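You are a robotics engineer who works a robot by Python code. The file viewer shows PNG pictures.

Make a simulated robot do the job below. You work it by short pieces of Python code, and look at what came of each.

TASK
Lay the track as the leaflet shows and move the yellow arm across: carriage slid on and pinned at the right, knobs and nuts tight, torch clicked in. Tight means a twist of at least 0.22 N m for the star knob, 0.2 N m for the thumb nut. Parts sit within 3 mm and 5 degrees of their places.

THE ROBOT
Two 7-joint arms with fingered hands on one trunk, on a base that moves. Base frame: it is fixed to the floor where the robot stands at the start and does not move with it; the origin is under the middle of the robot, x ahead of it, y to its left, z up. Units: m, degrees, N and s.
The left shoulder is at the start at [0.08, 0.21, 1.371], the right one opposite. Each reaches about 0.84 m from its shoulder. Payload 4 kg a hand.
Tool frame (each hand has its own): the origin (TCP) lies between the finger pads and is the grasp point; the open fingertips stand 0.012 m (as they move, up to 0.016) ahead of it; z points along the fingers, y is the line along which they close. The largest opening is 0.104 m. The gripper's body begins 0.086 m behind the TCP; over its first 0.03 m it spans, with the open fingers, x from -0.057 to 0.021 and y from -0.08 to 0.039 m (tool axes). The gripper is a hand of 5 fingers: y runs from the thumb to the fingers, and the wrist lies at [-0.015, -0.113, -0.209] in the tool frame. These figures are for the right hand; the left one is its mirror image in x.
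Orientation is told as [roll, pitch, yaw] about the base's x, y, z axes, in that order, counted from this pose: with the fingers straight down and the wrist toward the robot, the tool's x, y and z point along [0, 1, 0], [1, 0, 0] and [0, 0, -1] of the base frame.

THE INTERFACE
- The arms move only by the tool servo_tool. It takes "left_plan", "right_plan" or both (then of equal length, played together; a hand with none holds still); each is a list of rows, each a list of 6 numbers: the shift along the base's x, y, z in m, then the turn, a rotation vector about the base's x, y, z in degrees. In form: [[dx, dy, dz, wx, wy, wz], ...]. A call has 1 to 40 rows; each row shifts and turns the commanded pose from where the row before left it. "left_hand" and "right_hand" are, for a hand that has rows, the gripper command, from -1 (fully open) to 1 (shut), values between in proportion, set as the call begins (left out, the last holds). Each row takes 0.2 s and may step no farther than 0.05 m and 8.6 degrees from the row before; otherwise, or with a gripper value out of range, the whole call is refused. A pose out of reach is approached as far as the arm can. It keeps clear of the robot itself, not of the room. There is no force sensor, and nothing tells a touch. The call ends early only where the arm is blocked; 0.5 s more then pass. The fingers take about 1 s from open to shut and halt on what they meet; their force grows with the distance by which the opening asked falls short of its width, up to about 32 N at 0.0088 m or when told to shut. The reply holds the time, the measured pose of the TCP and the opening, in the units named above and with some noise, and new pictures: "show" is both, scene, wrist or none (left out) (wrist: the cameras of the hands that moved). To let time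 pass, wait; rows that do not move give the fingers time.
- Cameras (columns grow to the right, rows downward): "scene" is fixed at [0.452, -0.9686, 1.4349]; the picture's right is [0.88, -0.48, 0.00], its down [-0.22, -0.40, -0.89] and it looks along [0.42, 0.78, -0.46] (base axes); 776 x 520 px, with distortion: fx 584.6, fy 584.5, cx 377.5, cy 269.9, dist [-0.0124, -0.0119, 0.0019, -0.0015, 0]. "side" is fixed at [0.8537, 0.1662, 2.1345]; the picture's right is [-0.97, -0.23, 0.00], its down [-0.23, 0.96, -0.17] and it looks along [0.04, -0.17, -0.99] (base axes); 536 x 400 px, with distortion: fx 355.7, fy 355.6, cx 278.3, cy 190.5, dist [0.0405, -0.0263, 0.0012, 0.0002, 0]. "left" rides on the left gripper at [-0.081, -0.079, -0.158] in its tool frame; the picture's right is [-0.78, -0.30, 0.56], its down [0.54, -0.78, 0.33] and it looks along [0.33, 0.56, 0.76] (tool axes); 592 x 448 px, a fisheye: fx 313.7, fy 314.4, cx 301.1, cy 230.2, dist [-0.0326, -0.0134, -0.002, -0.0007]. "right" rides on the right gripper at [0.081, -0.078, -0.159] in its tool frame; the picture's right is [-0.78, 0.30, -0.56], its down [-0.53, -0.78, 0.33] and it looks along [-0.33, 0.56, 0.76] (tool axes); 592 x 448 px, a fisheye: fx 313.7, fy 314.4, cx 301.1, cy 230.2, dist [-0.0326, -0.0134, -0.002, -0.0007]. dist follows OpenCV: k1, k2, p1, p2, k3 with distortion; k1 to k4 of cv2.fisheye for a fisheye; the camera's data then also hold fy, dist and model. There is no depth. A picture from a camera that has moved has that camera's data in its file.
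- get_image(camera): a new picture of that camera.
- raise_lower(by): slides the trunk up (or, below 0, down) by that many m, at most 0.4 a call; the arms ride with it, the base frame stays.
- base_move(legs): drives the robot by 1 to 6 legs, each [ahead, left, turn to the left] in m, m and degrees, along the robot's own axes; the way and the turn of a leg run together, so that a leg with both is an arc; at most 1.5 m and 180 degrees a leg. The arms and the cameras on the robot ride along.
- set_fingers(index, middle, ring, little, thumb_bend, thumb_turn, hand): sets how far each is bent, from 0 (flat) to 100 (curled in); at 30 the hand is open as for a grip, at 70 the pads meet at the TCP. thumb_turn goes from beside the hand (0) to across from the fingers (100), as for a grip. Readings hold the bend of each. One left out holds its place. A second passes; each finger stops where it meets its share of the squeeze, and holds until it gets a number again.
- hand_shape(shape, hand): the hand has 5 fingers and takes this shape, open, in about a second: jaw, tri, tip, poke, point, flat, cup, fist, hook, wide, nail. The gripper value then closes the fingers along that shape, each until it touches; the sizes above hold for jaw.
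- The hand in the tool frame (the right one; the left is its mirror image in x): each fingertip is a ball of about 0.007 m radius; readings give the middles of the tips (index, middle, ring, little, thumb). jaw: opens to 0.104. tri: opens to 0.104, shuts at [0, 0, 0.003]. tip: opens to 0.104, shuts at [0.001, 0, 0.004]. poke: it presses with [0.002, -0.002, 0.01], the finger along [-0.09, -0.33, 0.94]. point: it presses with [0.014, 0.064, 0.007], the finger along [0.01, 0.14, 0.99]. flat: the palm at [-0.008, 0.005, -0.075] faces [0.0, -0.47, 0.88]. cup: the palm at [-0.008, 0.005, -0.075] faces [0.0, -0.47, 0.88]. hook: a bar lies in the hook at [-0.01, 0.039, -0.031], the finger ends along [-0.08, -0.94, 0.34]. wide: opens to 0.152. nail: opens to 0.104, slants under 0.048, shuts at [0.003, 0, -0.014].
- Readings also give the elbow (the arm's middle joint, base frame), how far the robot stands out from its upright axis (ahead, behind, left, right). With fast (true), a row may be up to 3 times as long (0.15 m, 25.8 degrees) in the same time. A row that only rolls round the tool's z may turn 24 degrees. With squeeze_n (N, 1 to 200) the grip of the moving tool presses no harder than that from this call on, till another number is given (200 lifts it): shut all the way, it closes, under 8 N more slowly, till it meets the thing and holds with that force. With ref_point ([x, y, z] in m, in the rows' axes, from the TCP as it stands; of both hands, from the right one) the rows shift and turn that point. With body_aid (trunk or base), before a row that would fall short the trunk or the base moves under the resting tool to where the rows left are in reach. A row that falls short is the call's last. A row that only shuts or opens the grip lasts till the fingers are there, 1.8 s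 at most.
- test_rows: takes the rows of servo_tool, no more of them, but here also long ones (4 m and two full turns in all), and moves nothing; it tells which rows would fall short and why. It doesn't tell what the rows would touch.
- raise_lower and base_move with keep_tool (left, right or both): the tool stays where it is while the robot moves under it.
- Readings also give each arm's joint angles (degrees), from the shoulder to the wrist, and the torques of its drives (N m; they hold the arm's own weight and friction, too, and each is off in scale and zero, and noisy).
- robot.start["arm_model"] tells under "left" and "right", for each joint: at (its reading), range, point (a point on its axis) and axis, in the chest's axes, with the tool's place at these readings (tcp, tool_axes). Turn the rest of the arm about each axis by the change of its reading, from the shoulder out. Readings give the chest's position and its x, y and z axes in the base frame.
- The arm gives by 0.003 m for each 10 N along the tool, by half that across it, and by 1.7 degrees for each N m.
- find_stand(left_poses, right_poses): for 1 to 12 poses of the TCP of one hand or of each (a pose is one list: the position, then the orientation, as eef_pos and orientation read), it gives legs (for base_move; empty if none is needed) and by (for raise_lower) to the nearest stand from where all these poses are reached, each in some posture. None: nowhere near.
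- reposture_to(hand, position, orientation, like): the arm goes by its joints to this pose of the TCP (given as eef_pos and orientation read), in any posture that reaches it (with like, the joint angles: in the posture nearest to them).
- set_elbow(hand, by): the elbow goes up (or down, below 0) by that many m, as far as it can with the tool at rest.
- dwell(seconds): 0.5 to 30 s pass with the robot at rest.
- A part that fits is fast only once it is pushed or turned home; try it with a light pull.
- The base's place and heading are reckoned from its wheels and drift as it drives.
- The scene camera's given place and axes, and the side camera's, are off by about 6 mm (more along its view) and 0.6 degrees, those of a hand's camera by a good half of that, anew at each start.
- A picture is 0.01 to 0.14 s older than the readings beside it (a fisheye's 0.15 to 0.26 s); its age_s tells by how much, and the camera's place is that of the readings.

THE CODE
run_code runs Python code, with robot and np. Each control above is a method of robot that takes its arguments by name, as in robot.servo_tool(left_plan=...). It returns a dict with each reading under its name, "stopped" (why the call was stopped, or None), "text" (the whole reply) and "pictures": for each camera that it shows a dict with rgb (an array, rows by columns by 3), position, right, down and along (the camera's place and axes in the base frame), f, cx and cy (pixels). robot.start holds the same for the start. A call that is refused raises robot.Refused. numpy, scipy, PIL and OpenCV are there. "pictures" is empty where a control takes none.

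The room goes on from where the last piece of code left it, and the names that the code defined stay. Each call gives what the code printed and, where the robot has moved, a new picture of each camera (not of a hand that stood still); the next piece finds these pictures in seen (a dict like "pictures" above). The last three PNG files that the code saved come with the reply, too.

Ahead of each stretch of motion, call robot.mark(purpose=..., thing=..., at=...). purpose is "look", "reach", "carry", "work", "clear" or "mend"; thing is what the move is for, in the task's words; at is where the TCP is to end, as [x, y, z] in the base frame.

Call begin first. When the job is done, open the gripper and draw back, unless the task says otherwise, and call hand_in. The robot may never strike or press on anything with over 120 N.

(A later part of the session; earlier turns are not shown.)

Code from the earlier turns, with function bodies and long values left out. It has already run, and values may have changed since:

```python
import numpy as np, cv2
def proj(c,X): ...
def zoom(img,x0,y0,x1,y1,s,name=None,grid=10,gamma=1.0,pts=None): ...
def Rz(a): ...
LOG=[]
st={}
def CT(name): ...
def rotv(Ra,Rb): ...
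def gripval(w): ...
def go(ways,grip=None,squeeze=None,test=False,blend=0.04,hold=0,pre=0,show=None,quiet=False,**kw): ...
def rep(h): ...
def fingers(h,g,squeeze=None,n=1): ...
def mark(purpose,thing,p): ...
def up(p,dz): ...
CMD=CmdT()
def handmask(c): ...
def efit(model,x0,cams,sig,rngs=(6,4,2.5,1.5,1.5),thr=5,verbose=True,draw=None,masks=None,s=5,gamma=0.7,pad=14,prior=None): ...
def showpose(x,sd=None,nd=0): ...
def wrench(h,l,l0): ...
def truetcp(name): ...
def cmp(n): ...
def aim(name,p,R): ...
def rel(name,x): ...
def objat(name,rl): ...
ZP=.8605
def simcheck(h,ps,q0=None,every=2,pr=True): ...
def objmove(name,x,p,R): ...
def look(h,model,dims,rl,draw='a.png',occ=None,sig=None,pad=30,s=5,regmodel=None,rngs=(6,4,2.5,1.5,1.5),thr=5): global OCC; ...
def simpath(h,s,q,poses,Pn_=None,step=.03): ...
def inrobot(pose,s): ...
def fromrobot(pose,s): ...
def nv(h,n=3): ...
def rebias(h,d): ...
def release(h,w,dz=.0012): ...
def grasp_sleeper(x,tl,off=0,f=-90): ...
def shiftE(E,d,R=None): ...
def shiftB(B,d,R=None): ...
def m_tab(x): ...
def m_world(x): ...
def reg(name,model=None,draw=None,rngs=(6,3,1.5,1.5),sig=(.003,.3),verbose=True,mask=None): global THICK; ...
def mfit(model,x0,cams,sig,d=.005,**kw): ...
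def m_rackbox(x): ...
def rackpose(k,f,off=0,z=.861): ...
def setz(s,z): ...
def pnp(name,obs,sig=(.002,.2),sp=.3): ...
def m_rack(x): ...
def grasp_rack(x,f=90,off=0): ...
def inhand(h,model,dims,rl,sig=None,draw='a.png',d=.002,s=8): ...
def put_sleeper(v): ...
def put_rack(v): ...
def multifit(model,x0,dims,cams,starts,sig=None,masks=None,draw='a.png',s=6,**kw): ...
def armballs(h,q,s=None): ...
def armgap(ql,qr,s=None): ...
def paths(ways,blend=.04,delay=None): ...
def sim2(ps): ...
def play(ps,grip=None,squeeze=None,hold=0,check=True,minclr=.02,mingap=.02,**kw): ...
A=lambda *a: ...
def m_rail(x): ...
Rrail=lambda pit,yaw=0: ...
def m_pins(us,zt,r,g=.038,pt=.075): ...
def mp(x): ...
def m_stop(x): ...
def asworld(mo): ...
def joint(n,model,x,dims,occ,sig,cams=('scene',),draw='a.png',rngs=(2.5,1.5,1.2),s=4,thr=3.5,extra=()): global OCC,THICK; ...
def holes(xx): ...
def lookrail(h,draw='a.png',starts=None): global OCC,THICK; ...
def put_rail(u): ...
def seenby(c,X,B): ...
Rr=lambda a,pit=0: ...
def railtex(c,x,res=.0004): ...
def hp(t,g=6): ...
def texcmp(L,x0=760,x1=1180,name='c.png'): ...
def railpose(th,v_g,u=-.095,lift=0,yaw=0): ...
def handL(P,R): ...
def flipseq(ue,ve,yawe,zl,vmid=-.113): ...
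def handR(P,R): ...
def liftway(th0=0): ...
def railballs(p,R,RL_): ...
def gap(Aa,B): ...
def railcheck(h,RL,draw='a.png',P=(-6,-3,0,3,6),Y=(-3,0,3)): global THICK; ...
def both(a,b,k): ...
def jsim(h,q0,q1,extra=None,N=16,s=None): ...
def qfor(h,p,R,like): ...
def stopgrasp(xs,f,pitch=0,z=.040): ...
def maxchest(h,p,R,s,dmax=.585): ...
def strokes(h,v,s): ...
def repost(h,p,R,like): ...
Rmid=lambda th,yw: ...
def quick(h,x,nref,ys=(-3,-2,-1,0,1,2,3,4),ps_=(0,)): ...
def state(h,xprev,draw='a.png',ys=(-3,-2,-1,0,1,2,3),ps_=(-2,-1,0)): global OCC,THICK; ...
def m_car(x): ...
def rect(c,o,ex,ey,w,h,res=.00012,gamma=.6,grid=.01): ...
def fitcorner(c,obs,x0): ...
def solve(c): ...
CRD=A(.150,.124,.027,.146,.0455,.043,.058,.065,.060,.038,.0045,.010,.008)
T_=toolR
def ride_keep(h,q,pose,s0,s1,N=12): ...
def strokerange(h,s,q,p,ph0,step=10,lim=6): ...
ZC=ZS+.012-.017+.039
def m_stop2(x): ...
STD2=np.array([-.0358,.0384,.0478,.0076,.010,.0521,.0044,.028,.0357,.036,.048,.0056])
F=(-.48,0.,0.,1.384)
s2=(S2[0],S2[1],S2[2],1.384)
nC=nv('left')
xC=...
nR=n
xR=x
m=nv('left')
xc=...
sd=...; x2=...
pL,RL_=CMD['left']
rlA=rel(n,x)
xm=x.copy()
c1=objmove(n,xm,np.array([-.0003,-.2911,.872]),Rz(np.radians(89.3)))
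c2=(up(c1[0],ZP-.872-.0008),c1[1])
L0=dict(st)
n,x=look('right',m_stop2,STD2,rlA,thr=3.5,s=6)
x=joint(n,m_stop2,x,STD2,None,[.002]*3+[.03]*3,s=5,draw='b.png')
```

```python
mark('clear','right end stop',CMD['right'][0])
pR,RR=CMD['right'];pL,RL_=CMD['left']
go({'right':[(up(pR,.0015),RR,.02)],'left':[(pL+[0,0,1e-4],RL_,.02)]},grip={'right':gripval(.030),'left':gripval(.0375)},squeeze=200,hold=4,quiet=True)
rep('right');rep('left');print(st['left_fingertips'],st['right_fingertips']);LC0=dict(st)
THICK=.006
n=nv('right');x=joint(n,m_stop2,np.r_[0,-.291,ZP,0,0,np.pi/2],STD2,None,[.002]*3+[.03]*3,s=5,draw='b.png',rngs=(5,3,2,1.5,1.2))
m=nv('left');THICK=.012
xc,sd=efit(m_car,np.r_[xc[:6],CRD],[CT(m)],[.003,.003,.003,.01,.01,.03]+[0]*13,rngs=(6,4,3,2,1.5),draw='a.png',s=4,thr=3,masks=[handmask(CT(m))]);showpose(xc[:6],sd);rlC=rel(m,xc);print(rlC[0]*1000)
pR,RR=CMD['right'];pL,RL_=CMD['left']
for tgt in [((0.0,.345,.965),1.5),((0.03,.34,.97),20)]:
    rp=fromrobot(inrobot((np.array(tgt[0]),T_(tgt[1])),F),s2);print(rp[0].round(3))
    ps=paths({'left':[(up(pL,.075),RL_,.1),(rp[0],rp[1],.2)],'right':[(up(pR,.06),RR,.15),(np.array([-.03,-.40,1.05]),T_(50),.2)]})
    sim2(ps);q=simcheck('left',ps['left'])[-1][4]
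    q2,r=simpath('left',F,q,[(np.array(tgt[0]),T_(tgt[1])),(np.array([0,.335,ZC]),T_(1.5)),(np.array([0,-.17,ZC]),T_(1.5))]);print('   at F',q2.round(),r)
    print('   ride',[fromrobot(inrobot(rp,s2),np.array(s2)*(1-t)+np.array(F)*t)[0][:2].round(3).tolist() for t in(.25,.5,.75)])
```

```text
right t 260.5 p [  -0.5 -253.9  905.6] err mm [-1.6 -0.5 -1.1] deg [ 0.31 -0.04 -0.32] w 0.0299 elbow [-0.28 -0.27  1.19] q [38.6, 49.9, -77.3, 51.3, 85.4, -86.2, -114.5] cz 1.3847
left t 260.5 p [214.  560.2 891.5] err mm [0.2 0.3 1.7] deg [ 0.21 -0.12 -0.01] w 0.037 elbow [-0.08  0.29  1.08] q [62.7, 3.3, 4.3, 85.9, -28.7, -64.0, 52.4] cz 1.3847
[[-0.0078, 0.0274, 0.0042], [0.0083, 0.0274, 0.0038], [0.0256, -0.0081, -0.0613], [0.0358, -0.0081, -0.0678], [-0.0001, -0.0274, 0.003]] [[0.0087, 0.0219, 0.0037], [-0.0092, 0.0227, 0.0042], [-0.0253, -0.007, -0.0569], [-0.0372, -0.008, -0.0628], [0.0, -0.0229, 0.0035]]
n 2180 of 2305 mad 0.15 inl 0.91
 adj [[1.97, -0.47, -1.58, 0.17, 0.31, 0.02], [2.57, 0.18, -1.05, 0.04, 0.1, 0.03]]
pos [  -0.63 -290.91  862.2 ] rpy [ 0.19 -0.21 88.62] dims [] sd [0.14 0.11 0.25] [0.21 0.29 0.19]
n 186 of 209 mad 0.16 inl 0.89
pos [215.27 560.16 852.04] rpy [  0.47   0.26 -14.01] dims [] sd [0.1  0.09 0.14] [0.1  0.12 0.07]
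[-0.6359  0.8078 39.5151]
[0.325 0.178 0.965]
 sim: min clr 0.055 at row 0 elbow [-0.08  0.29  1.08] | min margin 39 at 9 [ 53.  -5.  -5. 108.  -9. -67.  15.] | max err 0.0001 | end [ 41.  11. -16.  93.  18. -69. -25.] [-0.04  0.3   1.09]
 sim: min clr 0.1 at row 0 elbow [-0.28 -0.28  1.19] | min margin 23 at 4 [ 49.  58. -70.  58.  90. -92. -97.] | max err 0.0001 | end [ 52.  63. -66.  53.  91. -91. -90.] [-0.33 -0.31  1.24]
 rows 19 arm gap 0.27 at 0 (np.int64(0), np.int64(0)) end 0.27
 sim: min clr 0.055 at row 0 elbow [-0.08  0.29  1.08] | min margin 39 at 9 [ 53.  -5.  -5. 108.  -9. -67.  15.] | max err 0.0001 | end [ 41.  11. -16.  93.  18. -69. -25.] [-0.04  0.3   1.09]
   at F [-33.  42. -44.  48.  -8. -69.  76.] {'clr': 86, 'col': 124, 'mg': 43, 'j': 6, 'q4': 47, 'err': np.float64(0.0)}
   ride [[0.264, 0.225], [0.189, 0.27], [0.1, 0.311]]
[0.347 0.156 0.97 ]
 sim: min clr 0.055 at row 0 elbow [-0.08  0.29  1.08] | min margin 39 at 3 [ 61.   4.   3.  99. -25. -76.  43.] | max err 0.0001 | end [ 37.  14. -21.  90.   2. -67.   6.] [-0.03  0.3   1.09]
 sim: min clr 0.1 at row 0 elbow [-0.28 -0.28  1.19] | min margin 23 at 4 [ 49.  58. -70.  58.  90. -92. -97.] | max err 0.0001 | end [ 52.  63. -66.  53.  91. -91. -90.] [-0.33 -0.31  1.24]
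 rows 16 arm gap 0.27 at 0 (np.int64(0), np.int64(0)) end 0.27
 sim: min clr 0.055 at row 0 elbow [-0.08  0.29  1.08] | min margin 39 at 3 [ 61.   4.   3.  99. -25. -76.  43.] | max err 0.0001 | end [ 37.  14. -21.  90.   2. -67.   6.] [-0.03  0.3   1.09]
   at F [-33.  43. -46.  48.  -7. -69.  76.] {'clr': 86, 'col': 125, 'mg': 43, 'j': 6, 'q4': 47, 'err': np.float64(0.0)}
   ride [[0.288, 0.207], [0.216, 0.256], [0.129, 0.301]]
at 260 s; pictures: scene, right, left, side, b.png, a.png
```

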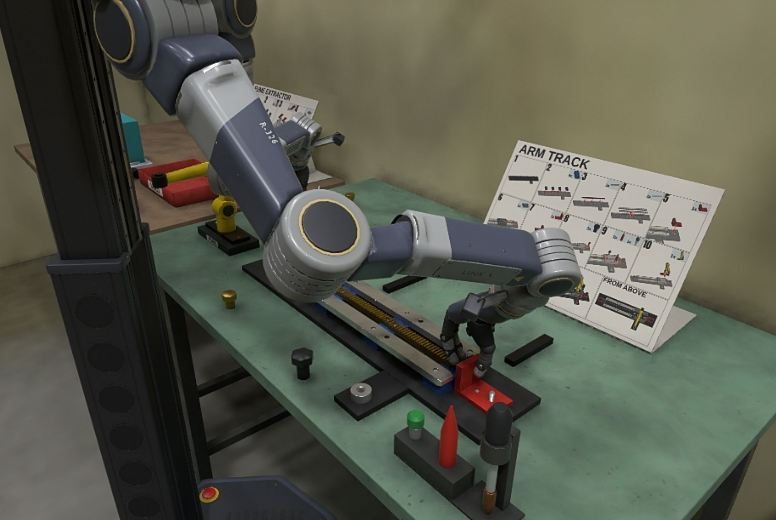

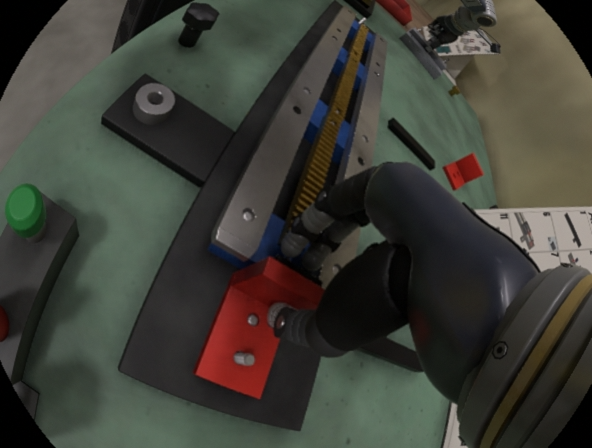

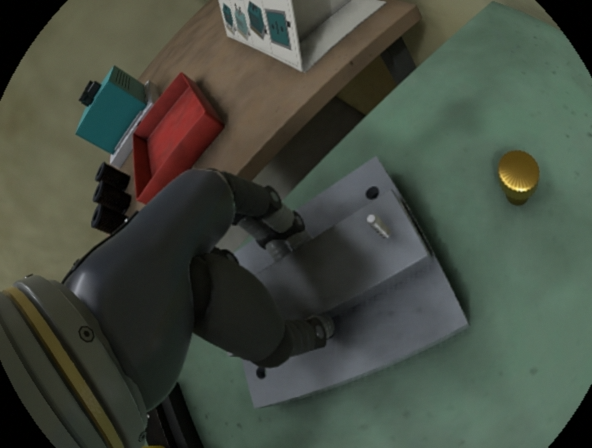

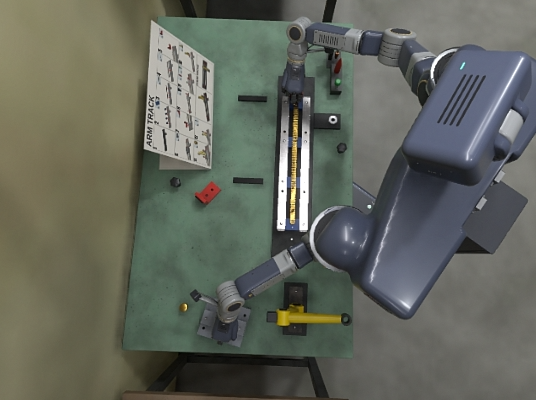

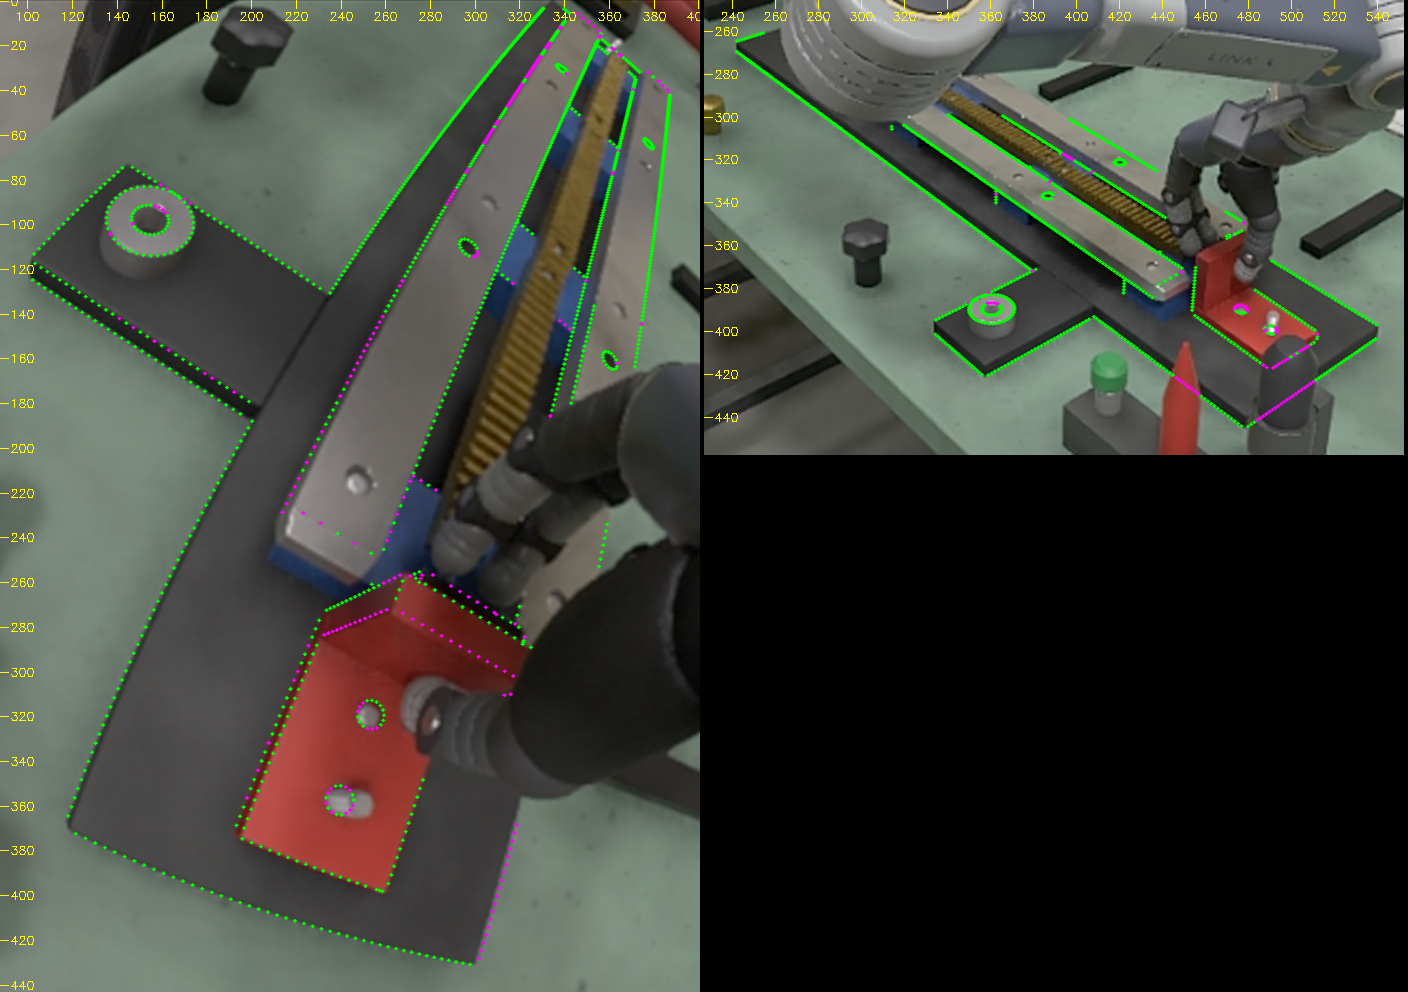

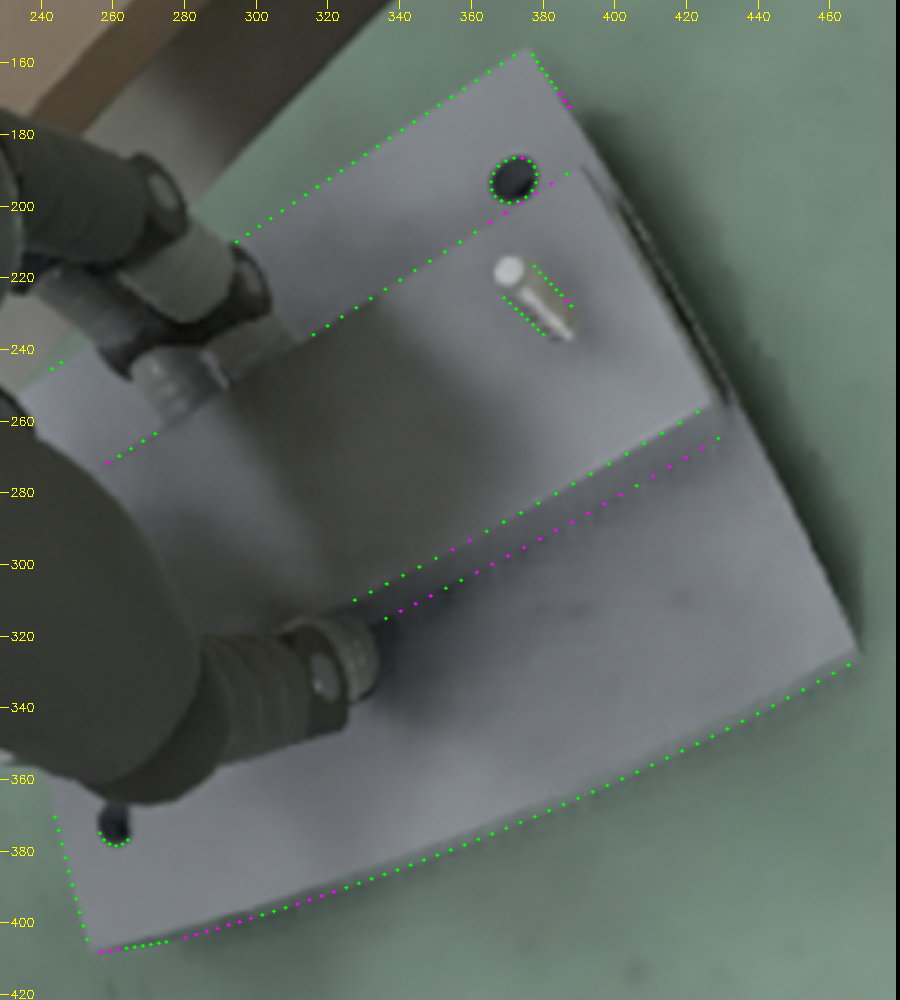

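```python
print([round(gripval(w),3) for w in(0,.02,.0375,.05,.066,.104)],st['left_bend'],st['left_width'],st['left_shape'])
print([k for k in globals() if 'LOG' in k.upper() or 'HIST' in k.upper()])
try:
    seenw=[]
    for l in LOG[-400:]:
        for h in('left','right'):
            f=np.array(l[h+'_fingertips']);w=l[h+'_width'];k=(h,round(w,3))
            if not seenw or k not in [s[0] for s in seenw[-6:]]: seenw.append((k,l['t'],round((f[:2,1].mean()-f[4,1]-.014)*1000,1),l[h+'_shape']))
    for s in seenw[-45:]: print(s)
except Exception as e: print(e)
c=CT(m);p,R=truetcp(m)
pts=[p+R@np.array(t) for t in st['left_fingertips']]
im=zoom(c['rgb'],230,170,380,370,6,'a.png',grid=20,gamma=.6,pts=proj(c,np.array(pts)))
```

```text
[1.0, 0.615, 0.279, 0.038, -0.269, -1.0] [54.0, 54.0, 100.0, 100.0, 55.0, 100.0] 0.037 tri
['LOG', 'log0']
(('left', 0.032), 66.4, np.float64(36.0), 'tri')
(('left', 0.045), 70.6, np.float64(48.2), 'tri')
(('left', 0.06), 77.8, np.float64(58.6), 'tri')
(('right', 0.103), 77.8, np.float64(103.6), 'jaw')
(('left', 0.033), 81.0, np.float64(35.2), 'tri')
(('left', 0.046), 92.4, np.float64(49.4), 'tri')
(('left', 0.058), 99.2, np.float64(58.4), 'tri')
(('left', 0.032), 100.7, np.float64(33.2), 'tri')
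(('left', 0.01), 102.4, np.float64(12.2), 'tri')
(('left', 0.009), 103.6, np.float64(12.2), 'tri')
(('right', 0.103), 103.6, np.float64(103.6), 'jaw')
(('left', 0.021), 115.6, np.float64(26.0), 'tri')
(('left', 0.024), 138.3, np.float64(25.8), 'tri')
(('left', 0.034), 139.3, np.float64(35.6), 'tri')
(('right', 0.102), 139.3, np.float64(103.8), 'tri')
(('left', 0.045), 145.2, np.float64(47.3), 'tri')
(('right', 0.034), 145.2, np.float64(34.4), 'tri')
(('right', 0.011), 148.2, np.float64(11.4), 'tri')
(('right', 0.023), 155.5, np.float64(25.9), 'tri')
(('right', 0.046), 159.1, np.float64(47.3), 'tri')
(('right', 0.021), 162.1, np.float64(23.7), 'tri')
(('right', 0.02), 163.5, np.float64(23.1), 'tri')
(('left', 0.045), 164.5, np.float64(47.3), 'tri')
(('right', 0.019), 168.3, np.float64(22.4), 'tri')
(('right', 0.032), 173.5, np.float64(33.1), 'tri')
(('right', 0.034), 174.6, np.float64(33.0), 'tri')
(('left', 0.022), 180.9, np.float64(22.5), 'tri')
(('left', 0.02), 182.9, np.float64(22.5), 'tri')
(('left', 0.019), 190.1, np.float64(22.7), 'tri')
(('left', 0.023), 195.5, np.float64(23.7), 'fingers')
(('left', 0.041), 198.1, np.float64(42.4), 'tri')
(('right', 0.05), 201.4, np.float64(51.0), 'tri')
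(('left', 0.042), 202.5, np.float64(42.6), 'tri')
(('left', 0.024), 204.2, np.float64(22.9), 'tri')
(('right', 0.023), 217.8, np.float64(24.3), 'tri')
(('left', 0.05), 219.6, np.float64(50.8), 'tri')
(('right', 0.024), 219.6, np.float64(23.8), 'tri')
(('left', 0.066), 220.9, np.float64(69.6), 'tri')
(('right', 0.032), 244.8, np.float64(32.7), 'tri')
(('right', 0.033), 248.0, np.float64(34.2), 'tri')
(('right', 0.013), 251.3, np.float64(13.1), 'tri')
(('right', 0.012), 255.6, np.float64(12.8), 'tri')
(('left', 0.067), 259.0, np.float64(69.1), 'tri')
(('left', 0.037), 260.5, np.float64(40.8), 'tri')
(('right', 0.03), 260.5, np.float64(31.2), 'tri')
at 260 s; pictures: a.png
```

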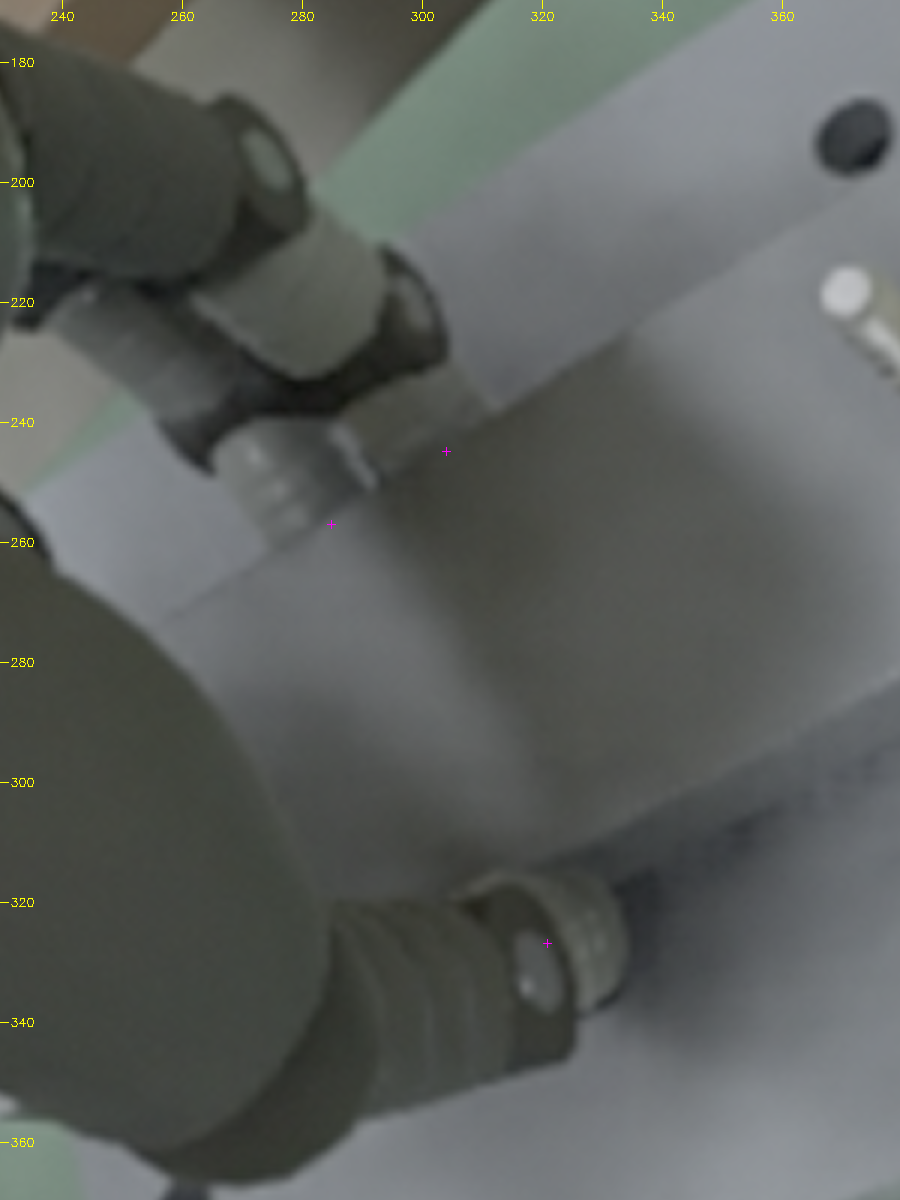

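```python
mark('carry','carriage',up(pL,.012))
play(paths({'left':[(up(pL,.012),RL_,.02)],'right':[(up(pR,.05),RR,.12)]}),hold=2,check=False)
THICK=.012
m=nv('left')
xc,sd=efit(m_car,np.r_[objat(m,rlC),CRD],[CT(m)],[.003,.003,.003,.03,.03,.03]+[0]*13,rngs=(8,6,4,3,2,1.5),draw='a.png',s=4,thr=3,masks=[handmask(CT(m))]);showpose(xc[:6],sd);r=rel(m,xc);print(r[0]*1000,np.degrees(rotv(rlC[1],r[1])))
print(wrench('left',st,LC0)[:2],st['left_fingertips'])
```

```text
left t 262.2 p [214.6 560.3 905.3] err mm [0.8 0.5 3.5] deg [ 0.31 -0.14 -0.21] w 0.0331 elbow [-0.08  0.29  1.09] q [62.6, 3.7, 4.4, 88.1, -28.2, -66.1, 51.0] cz 1.3846
right t 262.2 p [   0.9 -254.3  955.8] err mm [-0.1 -0.9 -0.9] deg [0.21 0.06 0.18] w 0.0299 elbow [-0.29 -0.29  1.2 ] q [41.5, 53.3, -77.3, 59.4, 87.2, -90.6, -108.5] cz 1.3846
n 99 of 209 mad 0.19 inl 0.88
pos [215.49 561.65 863.79] rpy [  0.11   1.56 -13.6 ] dims [] sd [0.2  0.1  0.47] [0.32 0.27 0.08]
[ 1.0193  1.3047 41.0296] [ 0.4601  1.4702 -0.4934]
(array([1.3673, 1.1613, 1.5326]), array([ 0.3822, -0.011 ,  0.0727])) [[-0.0088, 0.0228, 0.0044], [0.0085, 0.0237, 0.0038], [0.025, -0.0048, -0.0642], [0.0354, -0.0053, -0.0687], [0.0001, -0.0219, 0.0029]]
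at 262 s; pictures: scene, right, left, side, a.png
```

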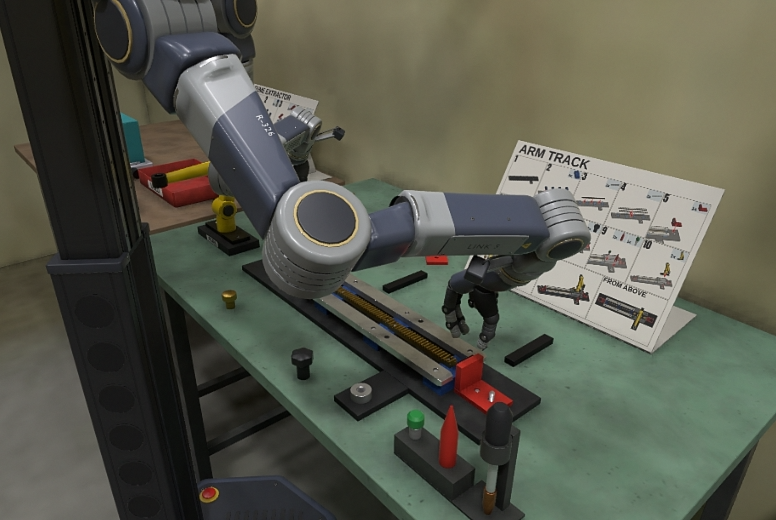

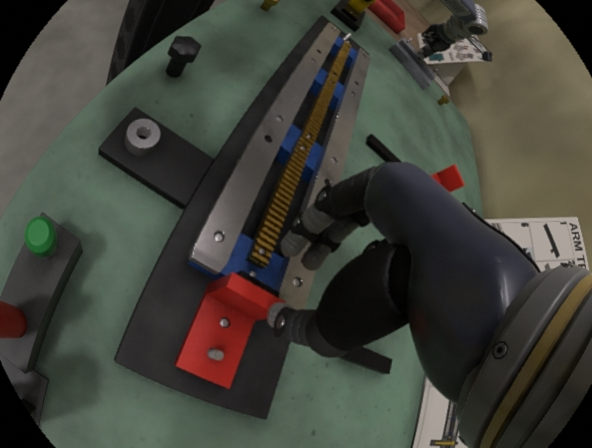

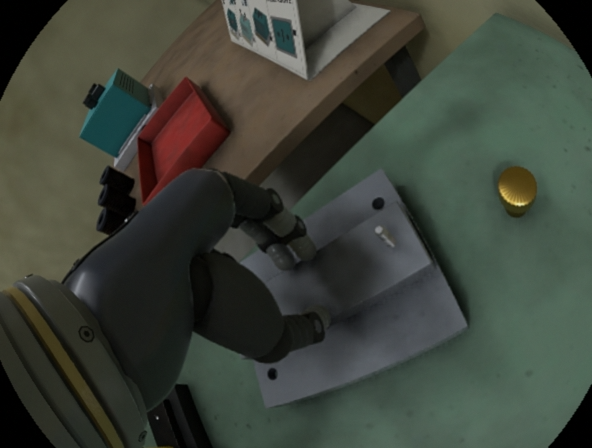

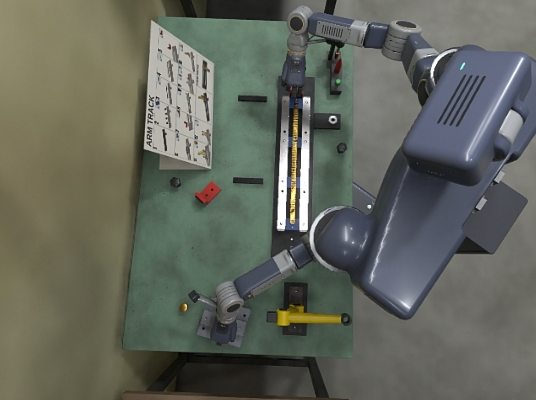

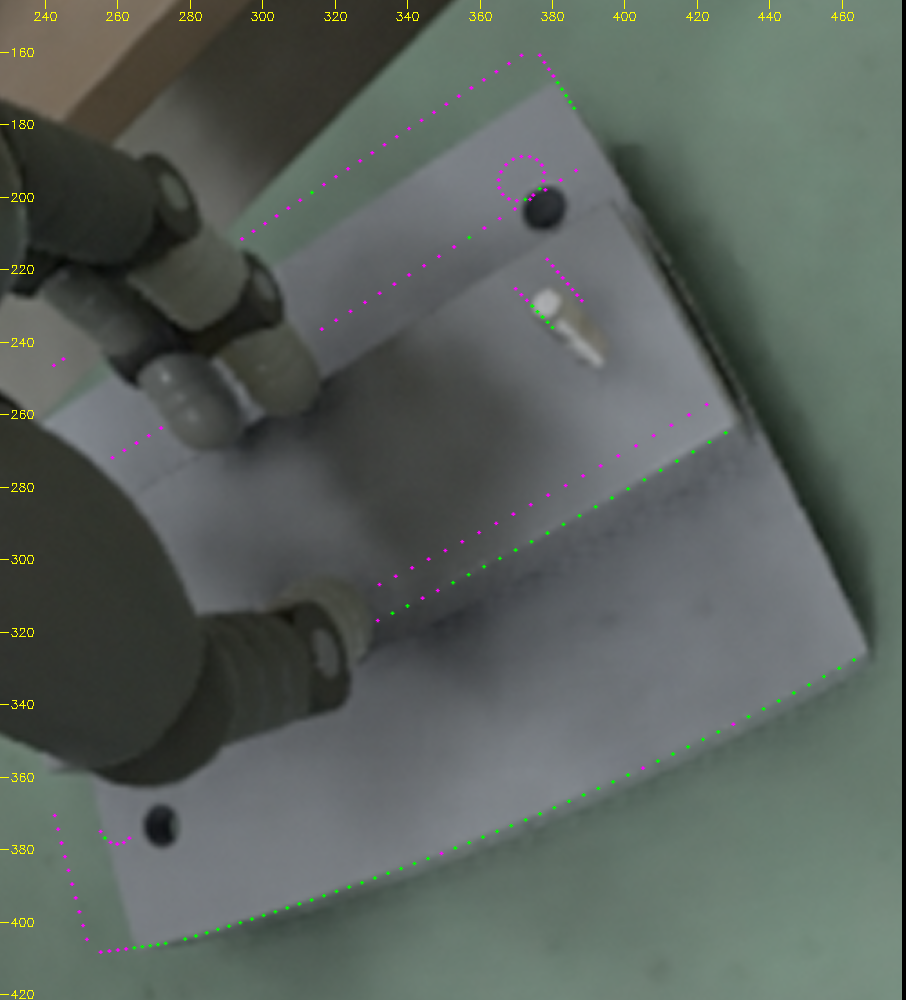

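```python
xc0=np.r_[.2153,.5602,.852,0,0,np.radians(-14),CRD]
xc,sd=efit(m_car,xc0,[CT(m)],[.003,.003,.003,.02,.02,.03]+[0]*13,rngs=(6,4,3,2,1.5),draw='a.png',s=4,thr=3,masks=[handmask(CT(m))]);showpose(xc[:6],sd);r=rel(m,xc);print(r[0]*1000,np.degrees(rotv(rlC[1],r[1])));cmp(m)
for l in LOG:
    if 158<l['t']<246:
        print(l['t'],*[ (h[0],round(l[h+'_eef_pos'][2],3),round(l[h+'_width'],3),np.round(l[h+'_joint torques'],1).tolist()) for h in('left','right')]) if l['t']<192 else None
```

```text
n 180 of 217 mad 0.18 inl 0.85
pos [215.29 560.55 851.28] rpy [  0.32   0.34 -13.67] dims [] sd [0.11 0.1  0.16] [0.11 0.14 0.08]
[ 1.0212  0.086  53.5346] [ 0.2702  0.2475 -0.4167]
L115 [216.  559.9 904.8] cmd [-2.2 -0.  -3. ] [-0.35  0.16  0.1 ] cam [0. 0. 0.] [-0. -0.  0.] read [-1.4  0.5  0.5] [-0.04  0.02 -0.11]
159.1 ('l', 1.041, 0.045, [0.3, 13.9, -0.6, 4.2, -0.8, 0.3, -0.1]) ('r', 0.896, 0.046, [-0.5, 14.7, 1.8, 5.5, -0.1, 0.9, 0.1])
160.2 ('l', 1.041, 0.045, [0.1, 13.7, -0.5, 4.0, -0.8, 0.4, 0.0]) ('r', 0.863, 0.046, [-1.2, 13.6, 1.6, 3.7, -0.0, 0.7, -0.0])
162.1 ('l', 1.041, 0.045, [0.4, 13.4, -0.9, 4.9, -0.8, 0.3, -0.1]) ('r', 0.863, 0.021, [-0.6, 13.5, 1.4, 4.1, -0.1, 0.5, 0.0])
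163.5 ('l', 1.04, 0.045, [0.4, 13.4, -0.5, 4.8, -0.8, 0.2, -0.0]) ('r', 0.906, 0.02, [-0.7, 17.9, 2.7, 6.7, 0.2, 1.4, 0.0])
164.5 ('l', 1.04, 0.045, [0.4, 13.5, -0.5, 4.3, -0.8, 0.3, -0.1]) ('r', 0.906, 0.02, [-0.7, 17.4, 2.7, 6.9, 0.1, 1.4, 0.1])
168.3 ('l', 1.04, 0.045, [0.4, 13.4, -0.5, 4.6, -0.8, 0.3, -0.1]) ('r', 0.919, 0.019, [-0.7, 4.0, -0.9, 7.6, -0.1, 1.4, 0.1])
169.8 ('l', 1.04, 0.045, [0.2, 13.6, -0.8, 4.5, -0.8, 0.3, -0.1]) ('r', 0.912, 0.019, [-0.7, 3.8, -1.0, 7.6, -0.2, 1.4, 0.1])
171.3 ('l', 1.04, 0.045, [0.1, 13.5, -0.8, 4.5, -0.8, 0.3, -0.1]) ('r', 0.905, 0.019, [-0.6, 3.6, -0.9, 7.8, -0.2, 1.4, 0.1])
172.6 ('l', 1.04, 0.045, [0.1, 14.0, -0.5, 4.4, -0.8, 0.3, -0.1]) ('r', 0.898, 0.02, [-0.6, 2.7, -1.0, 5.6, -0.1, 0.8, 0.0])
173.5 ('l', 1.04, 0.045, [0.6, 13.5, -0.5, 4.5, -0.8, 0.3, -0.1]) ('r', 0.898, 0.032, [-0.5, 2.7, -0.9, 5.7, -0.1, 0.8, 0.0])
174.6 ('l', 1.084, 0.045, [0.2, 14.0, -0.7, 4.5, -0.8, 0.2, -0.1]) ('r', 0.941, 0.034, [-0.8, 2.7, -1.0, 6.2, -0.2, 0.8, 0.0])
177.7 ('l', 0.899, 0.045, [0.3, 8.4, -0.0, 4.6, -0.8, 0.0, -0.2]) ('r', 1.029, 0.034, [-0.7, 13.3, 2.2, 5.2, 0.0, 0.9, 0.0])
179.0 ('l', 0.863, 0.045, [0.4, 7.2, 0.1, 4.2, -0.7, -0.0, -0.1]) ('r', 1.029, 0.034, [-0.8, 13.7, 2.3, 4.8, 0.0, 0.9, 0.0])
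180.9 ('l', 0.862, 0.022, [0.6, 7.3, 0.0, 4.1, -0.8, -0.3, -0.1]) ('r', 1.029, 0.034, [-0.5, 13.3, 2.3, 5.3, -0.0, 0.9, 0.0])
182.9 ('l', 0.921, 0.02, [0.1, 9.0, -0.3, 6.2, -1.4, 0.1, -0.0]) ('r', 1.029, 0.034, [-0.5, 13.3, 2.3, 5.1, 0.0, 0.9, 0.0])
188.2 ('l', 0.918, 0.02, [0.3, 4.9, 0.7, 5.8, -1.2, -0.2, -0.1]) ('r', 1.029, 0.034, [-0.7, 13.4, 2.4, 5.1, 0.0, 0.9, 0.0])
190.1 ('l', 0.914, 0.019, [0.1, 5.0, 0.5, 5.8, -1.2, -0.2, -0.1]) ('r', 1.029, 0.034, [-0.6, 13.6, 2.4, 5.1, -0.0, 0.9, 0.0])
190.6 ('l', 0.914, 0.019, [0.4, 5.4, 0.9, 5.7, -1.2, -0.3, -0.0]) ('r', 1.029, 0.034, [-0.6, 13.4, 2.3, 4.9, -0.0, 0.9, 0.0])
191.1 ('l', 0.914, 0.019, [0.4, 5.1, 0.4, 5.8, -1.2, -0.3, -0.1]) ('r', 1.029, 0.034, [-0.7, 13.4, 2.3, 5.0, -0.0, 0.9, 0.0])
191.6 ('l', 0.914, 0.019, [0.4, 5.4, 0.3, 5.5, -1.2, -0.3, -0.1]) ('r', 1.029, 0.034, [-0.7, 13.4, 2.3, 5.1, 0.0, 0.9, 0.0])
at 262 s; pictures: a.png
```

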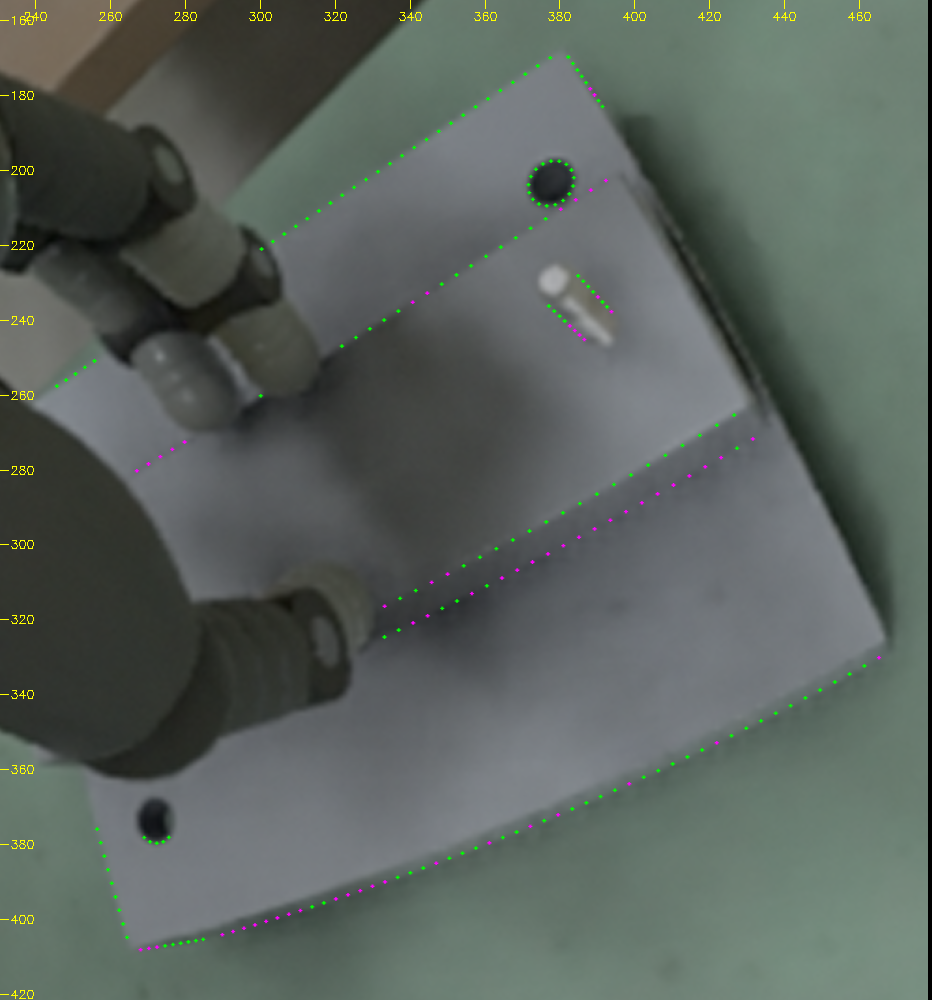

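```python
gC=(np.r_[xc[:2],xc[2]+.0385],T_(np.degrees(xc[5])+90+1.0))
pL,RL_=CMD['left'];cC=aim(m,*gC);cC=(cC[0]+[0,0,.0018],cC[1]);print(cC[0],pL)   # 1.8 mm of the present error is contact give
mark('mend','carriage',cC[0])
go({'left':[(up(pL,.003),RL_,.02)]},grip={'left':gripval(.058)},squeeze=200,hold=1,quiet=True)
play(paths({'left':[(cC[0],cC[1],.05)]}),hold=2,check=False)
m=nv('left')
xc,sd=efit(m_car,xc,[CT(m)],[.003,.003,.003,.02,.02,.03]+[0]*13,rngs=(6,4,3,2,1.5),draw='a.png',s=4,thr=3,masks=[handmask(CT(m))]);showpose(xc[:6],sd);r=rel(m,xc);print(r[0]*1000,st['left_fingertips'],st['left_joint torques']);LC0=dict(st)
```

```text
[0.2131 0.5605 0.8885] [0.2138 0.5599 0.9018]
left t 264.0 p [213.3 560.4 890.4] err mm [ 0.2 -0.1  1.9] deg [ 0.27 -0.04 -0.09] w 0.0575 elbow [-0.08  0.29  1.09] q [62.6, 3.6, 4.7, 85.7, -28.4, -64.3, 51.7] cz 1.3844
n 199 of 226 mad 0.29 inl 0.74
pos [216.15 561.02 847.38] rpy [  1.6    0.83 -13.73] dims [] sd [0.13 0.1  0.24] [0.13 0.19 0.08]
[-1.2252  2.7068 41.712 ] [[-0.0084, 0.0365, 0.0041], [0.0089, 0.0362, 0.0037], [0.0247, -0.0073, -0.0556], [0.0359, -0.0079, -0.0625], [0.0004, -0.0368, 0.0034]] [0.29, 4.86, -0.26, 4.72, -0.47, 0.35, -0.08]
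at 264 s; pictures: scene, left, side, a.png
```

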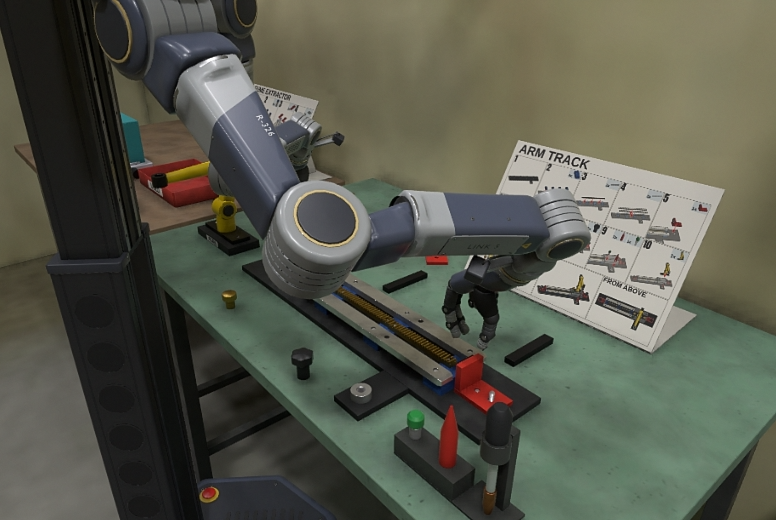

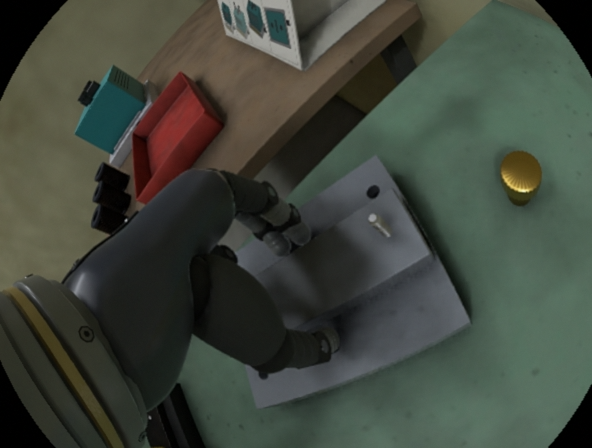

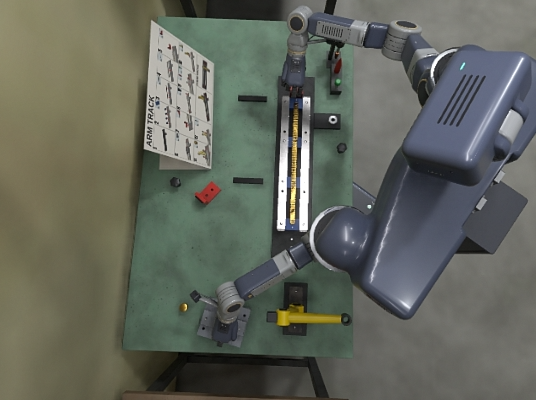

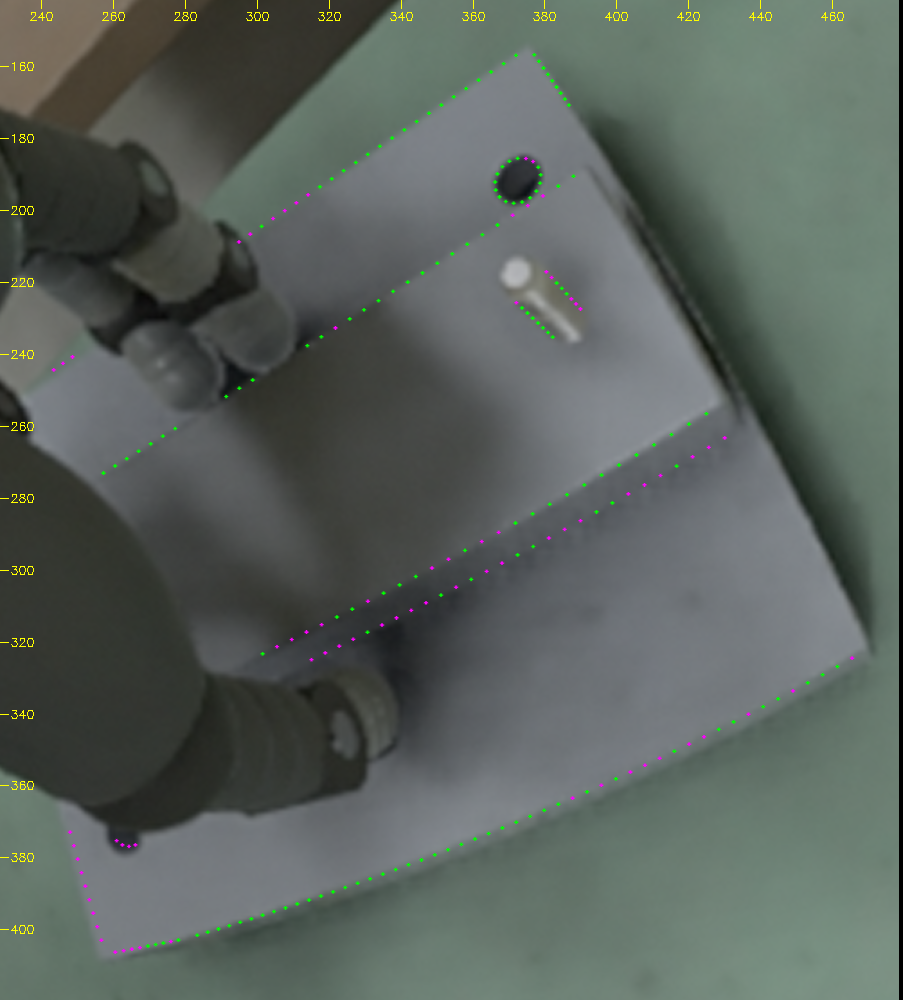

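```python
def carfit(m,x0,sig=[.002,.002,.002,.01,.01,.02],draw='a.png',rngs=(3,2,1.5,1.2)):
    global THICK
    THICK=.012
    x,sd=efit(m_car,np.r_[x0[:6],CRD],[CT(m)],sig+[0]*13,rngs=rngs,draw=draw,s=4,thr=3,masks=[handmask(CT(m))]);showpose(x[:6],sd);r=rel(m,x);print('  rel',(r[0]*1000).round(1));return x
xc=carfit(m,np.r_[.215,.5603,.8515,0,0,np.radians(-13.7)],[.002,.002,.002,.002,.002,.02],None);m0=m
fingers('left',1,200,1);print(st['left_fingertips'],st['left_joint torques'],wrench('left',st,LC0)[0])
m=nv('left');xc=carfit(m,xc,draw='b.png');rlC=rel(m,xc)
mark('carry','carriage',up(cC[0],.006))
play(paths({'left':[(up(cC[0],.006),cC[1],.015)]}),hold=1,check=False)
print(st['left_fingertips'],st['left_joint torques'],wrench('left',st,LC0)[0])
m=nv('left');xc=carfit(m,np.r_[xc[:2],xc[2]+.002,xc[3:6]],[.002,.002,.003,.02,.02,.02],rngs=(4,3,2,1.5,1.2))
```

```text
n 150 of 227 mad 0.22 inl 0.86
pos [216.48 560.95 846.92] rpy [  0.07  -0.02 -13.69] dims [] sd [0.11 0.09 0.2 ] [0.1  0.1  0.07]
  rel [-1.6  2.7 42.2]
left t 265.3 p [213.1 560.7 890.4] err mm [-0.   0.2  1.9] deg [ 0.37 -0.06  0.01] w 0.0408 elbow [-0.08  0.29  1.09] q [62.6, 3.5, 4.7, 85.8, -28.5, -64.3, 51.8] cz 1.3843
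[54.0, 54.0, 96.0, 97.0, 54.0, 100.0] [[-0.0088, 0.0272, 0.0039], [0.0096, 0.0281, 0.004], [0.0245, -0.0074, -0.057], [0.0366, -0.0073, -0.0636], [0.0002, -0.0278, 0.0031]]
[[-0.0088, 0.0272, 0.0039], [0.0096, 0.0281, 0.004], [0.0245, -0.0074, -0.057], [0.0366, -0.0073, -0.0636], [0.0002, -0.0278, 0.0031]] [-0.05, 4.41, -0.43, 3.97, -0.14, 0.23, -0.1] [-0.9821 -0.0292  1.81  ]
n 171 of 208 mad 0.24 inl 0.85
pos [216.59 560.95 846.18] rpy [  1.42   0.38 -13.66] dims [] sd [0.15 0.09 0.26] [0.13 0.19 0.07]
  rel [-2.   2.5 42.8]
left t 266.4 p [212.4 561.  891.3] err mm [-0.7  0.4 -3.2] deg [-0.17  0.26  0.  ] w 0.0341 elbow [-0.08  0.29  1.09] q [62.7, 3.6, 4.9, 86.2, -28.0, -65.0, 51.2] cz 1.3846
[[-0.0088, 0.0272, 0.0039], [0.0079, 0.0266, 0.004], [0.0254, -0.0065, -0.0643], [0.0367, -0.0072, -0.0689], [0.0002, -0.0278, 0.0031]] [0.25, 9.92, -0.13, 9.07, -1.26, 1.39, -0.04] [ -1.8675  -2.2097 -10.956 ]
n 182 of 210 mad 0.19 inl 0.85
pos [215.17 560.39 850.83] rpy [  0.43   0.34 -13.6 ] dims [] sd [0.1  0.1  0.14] [0.11 0.12 0.08]
  rel [-2.5  1.2 39.9]
at 266 s; pictures: scene, left, side, b.png, a.png
```

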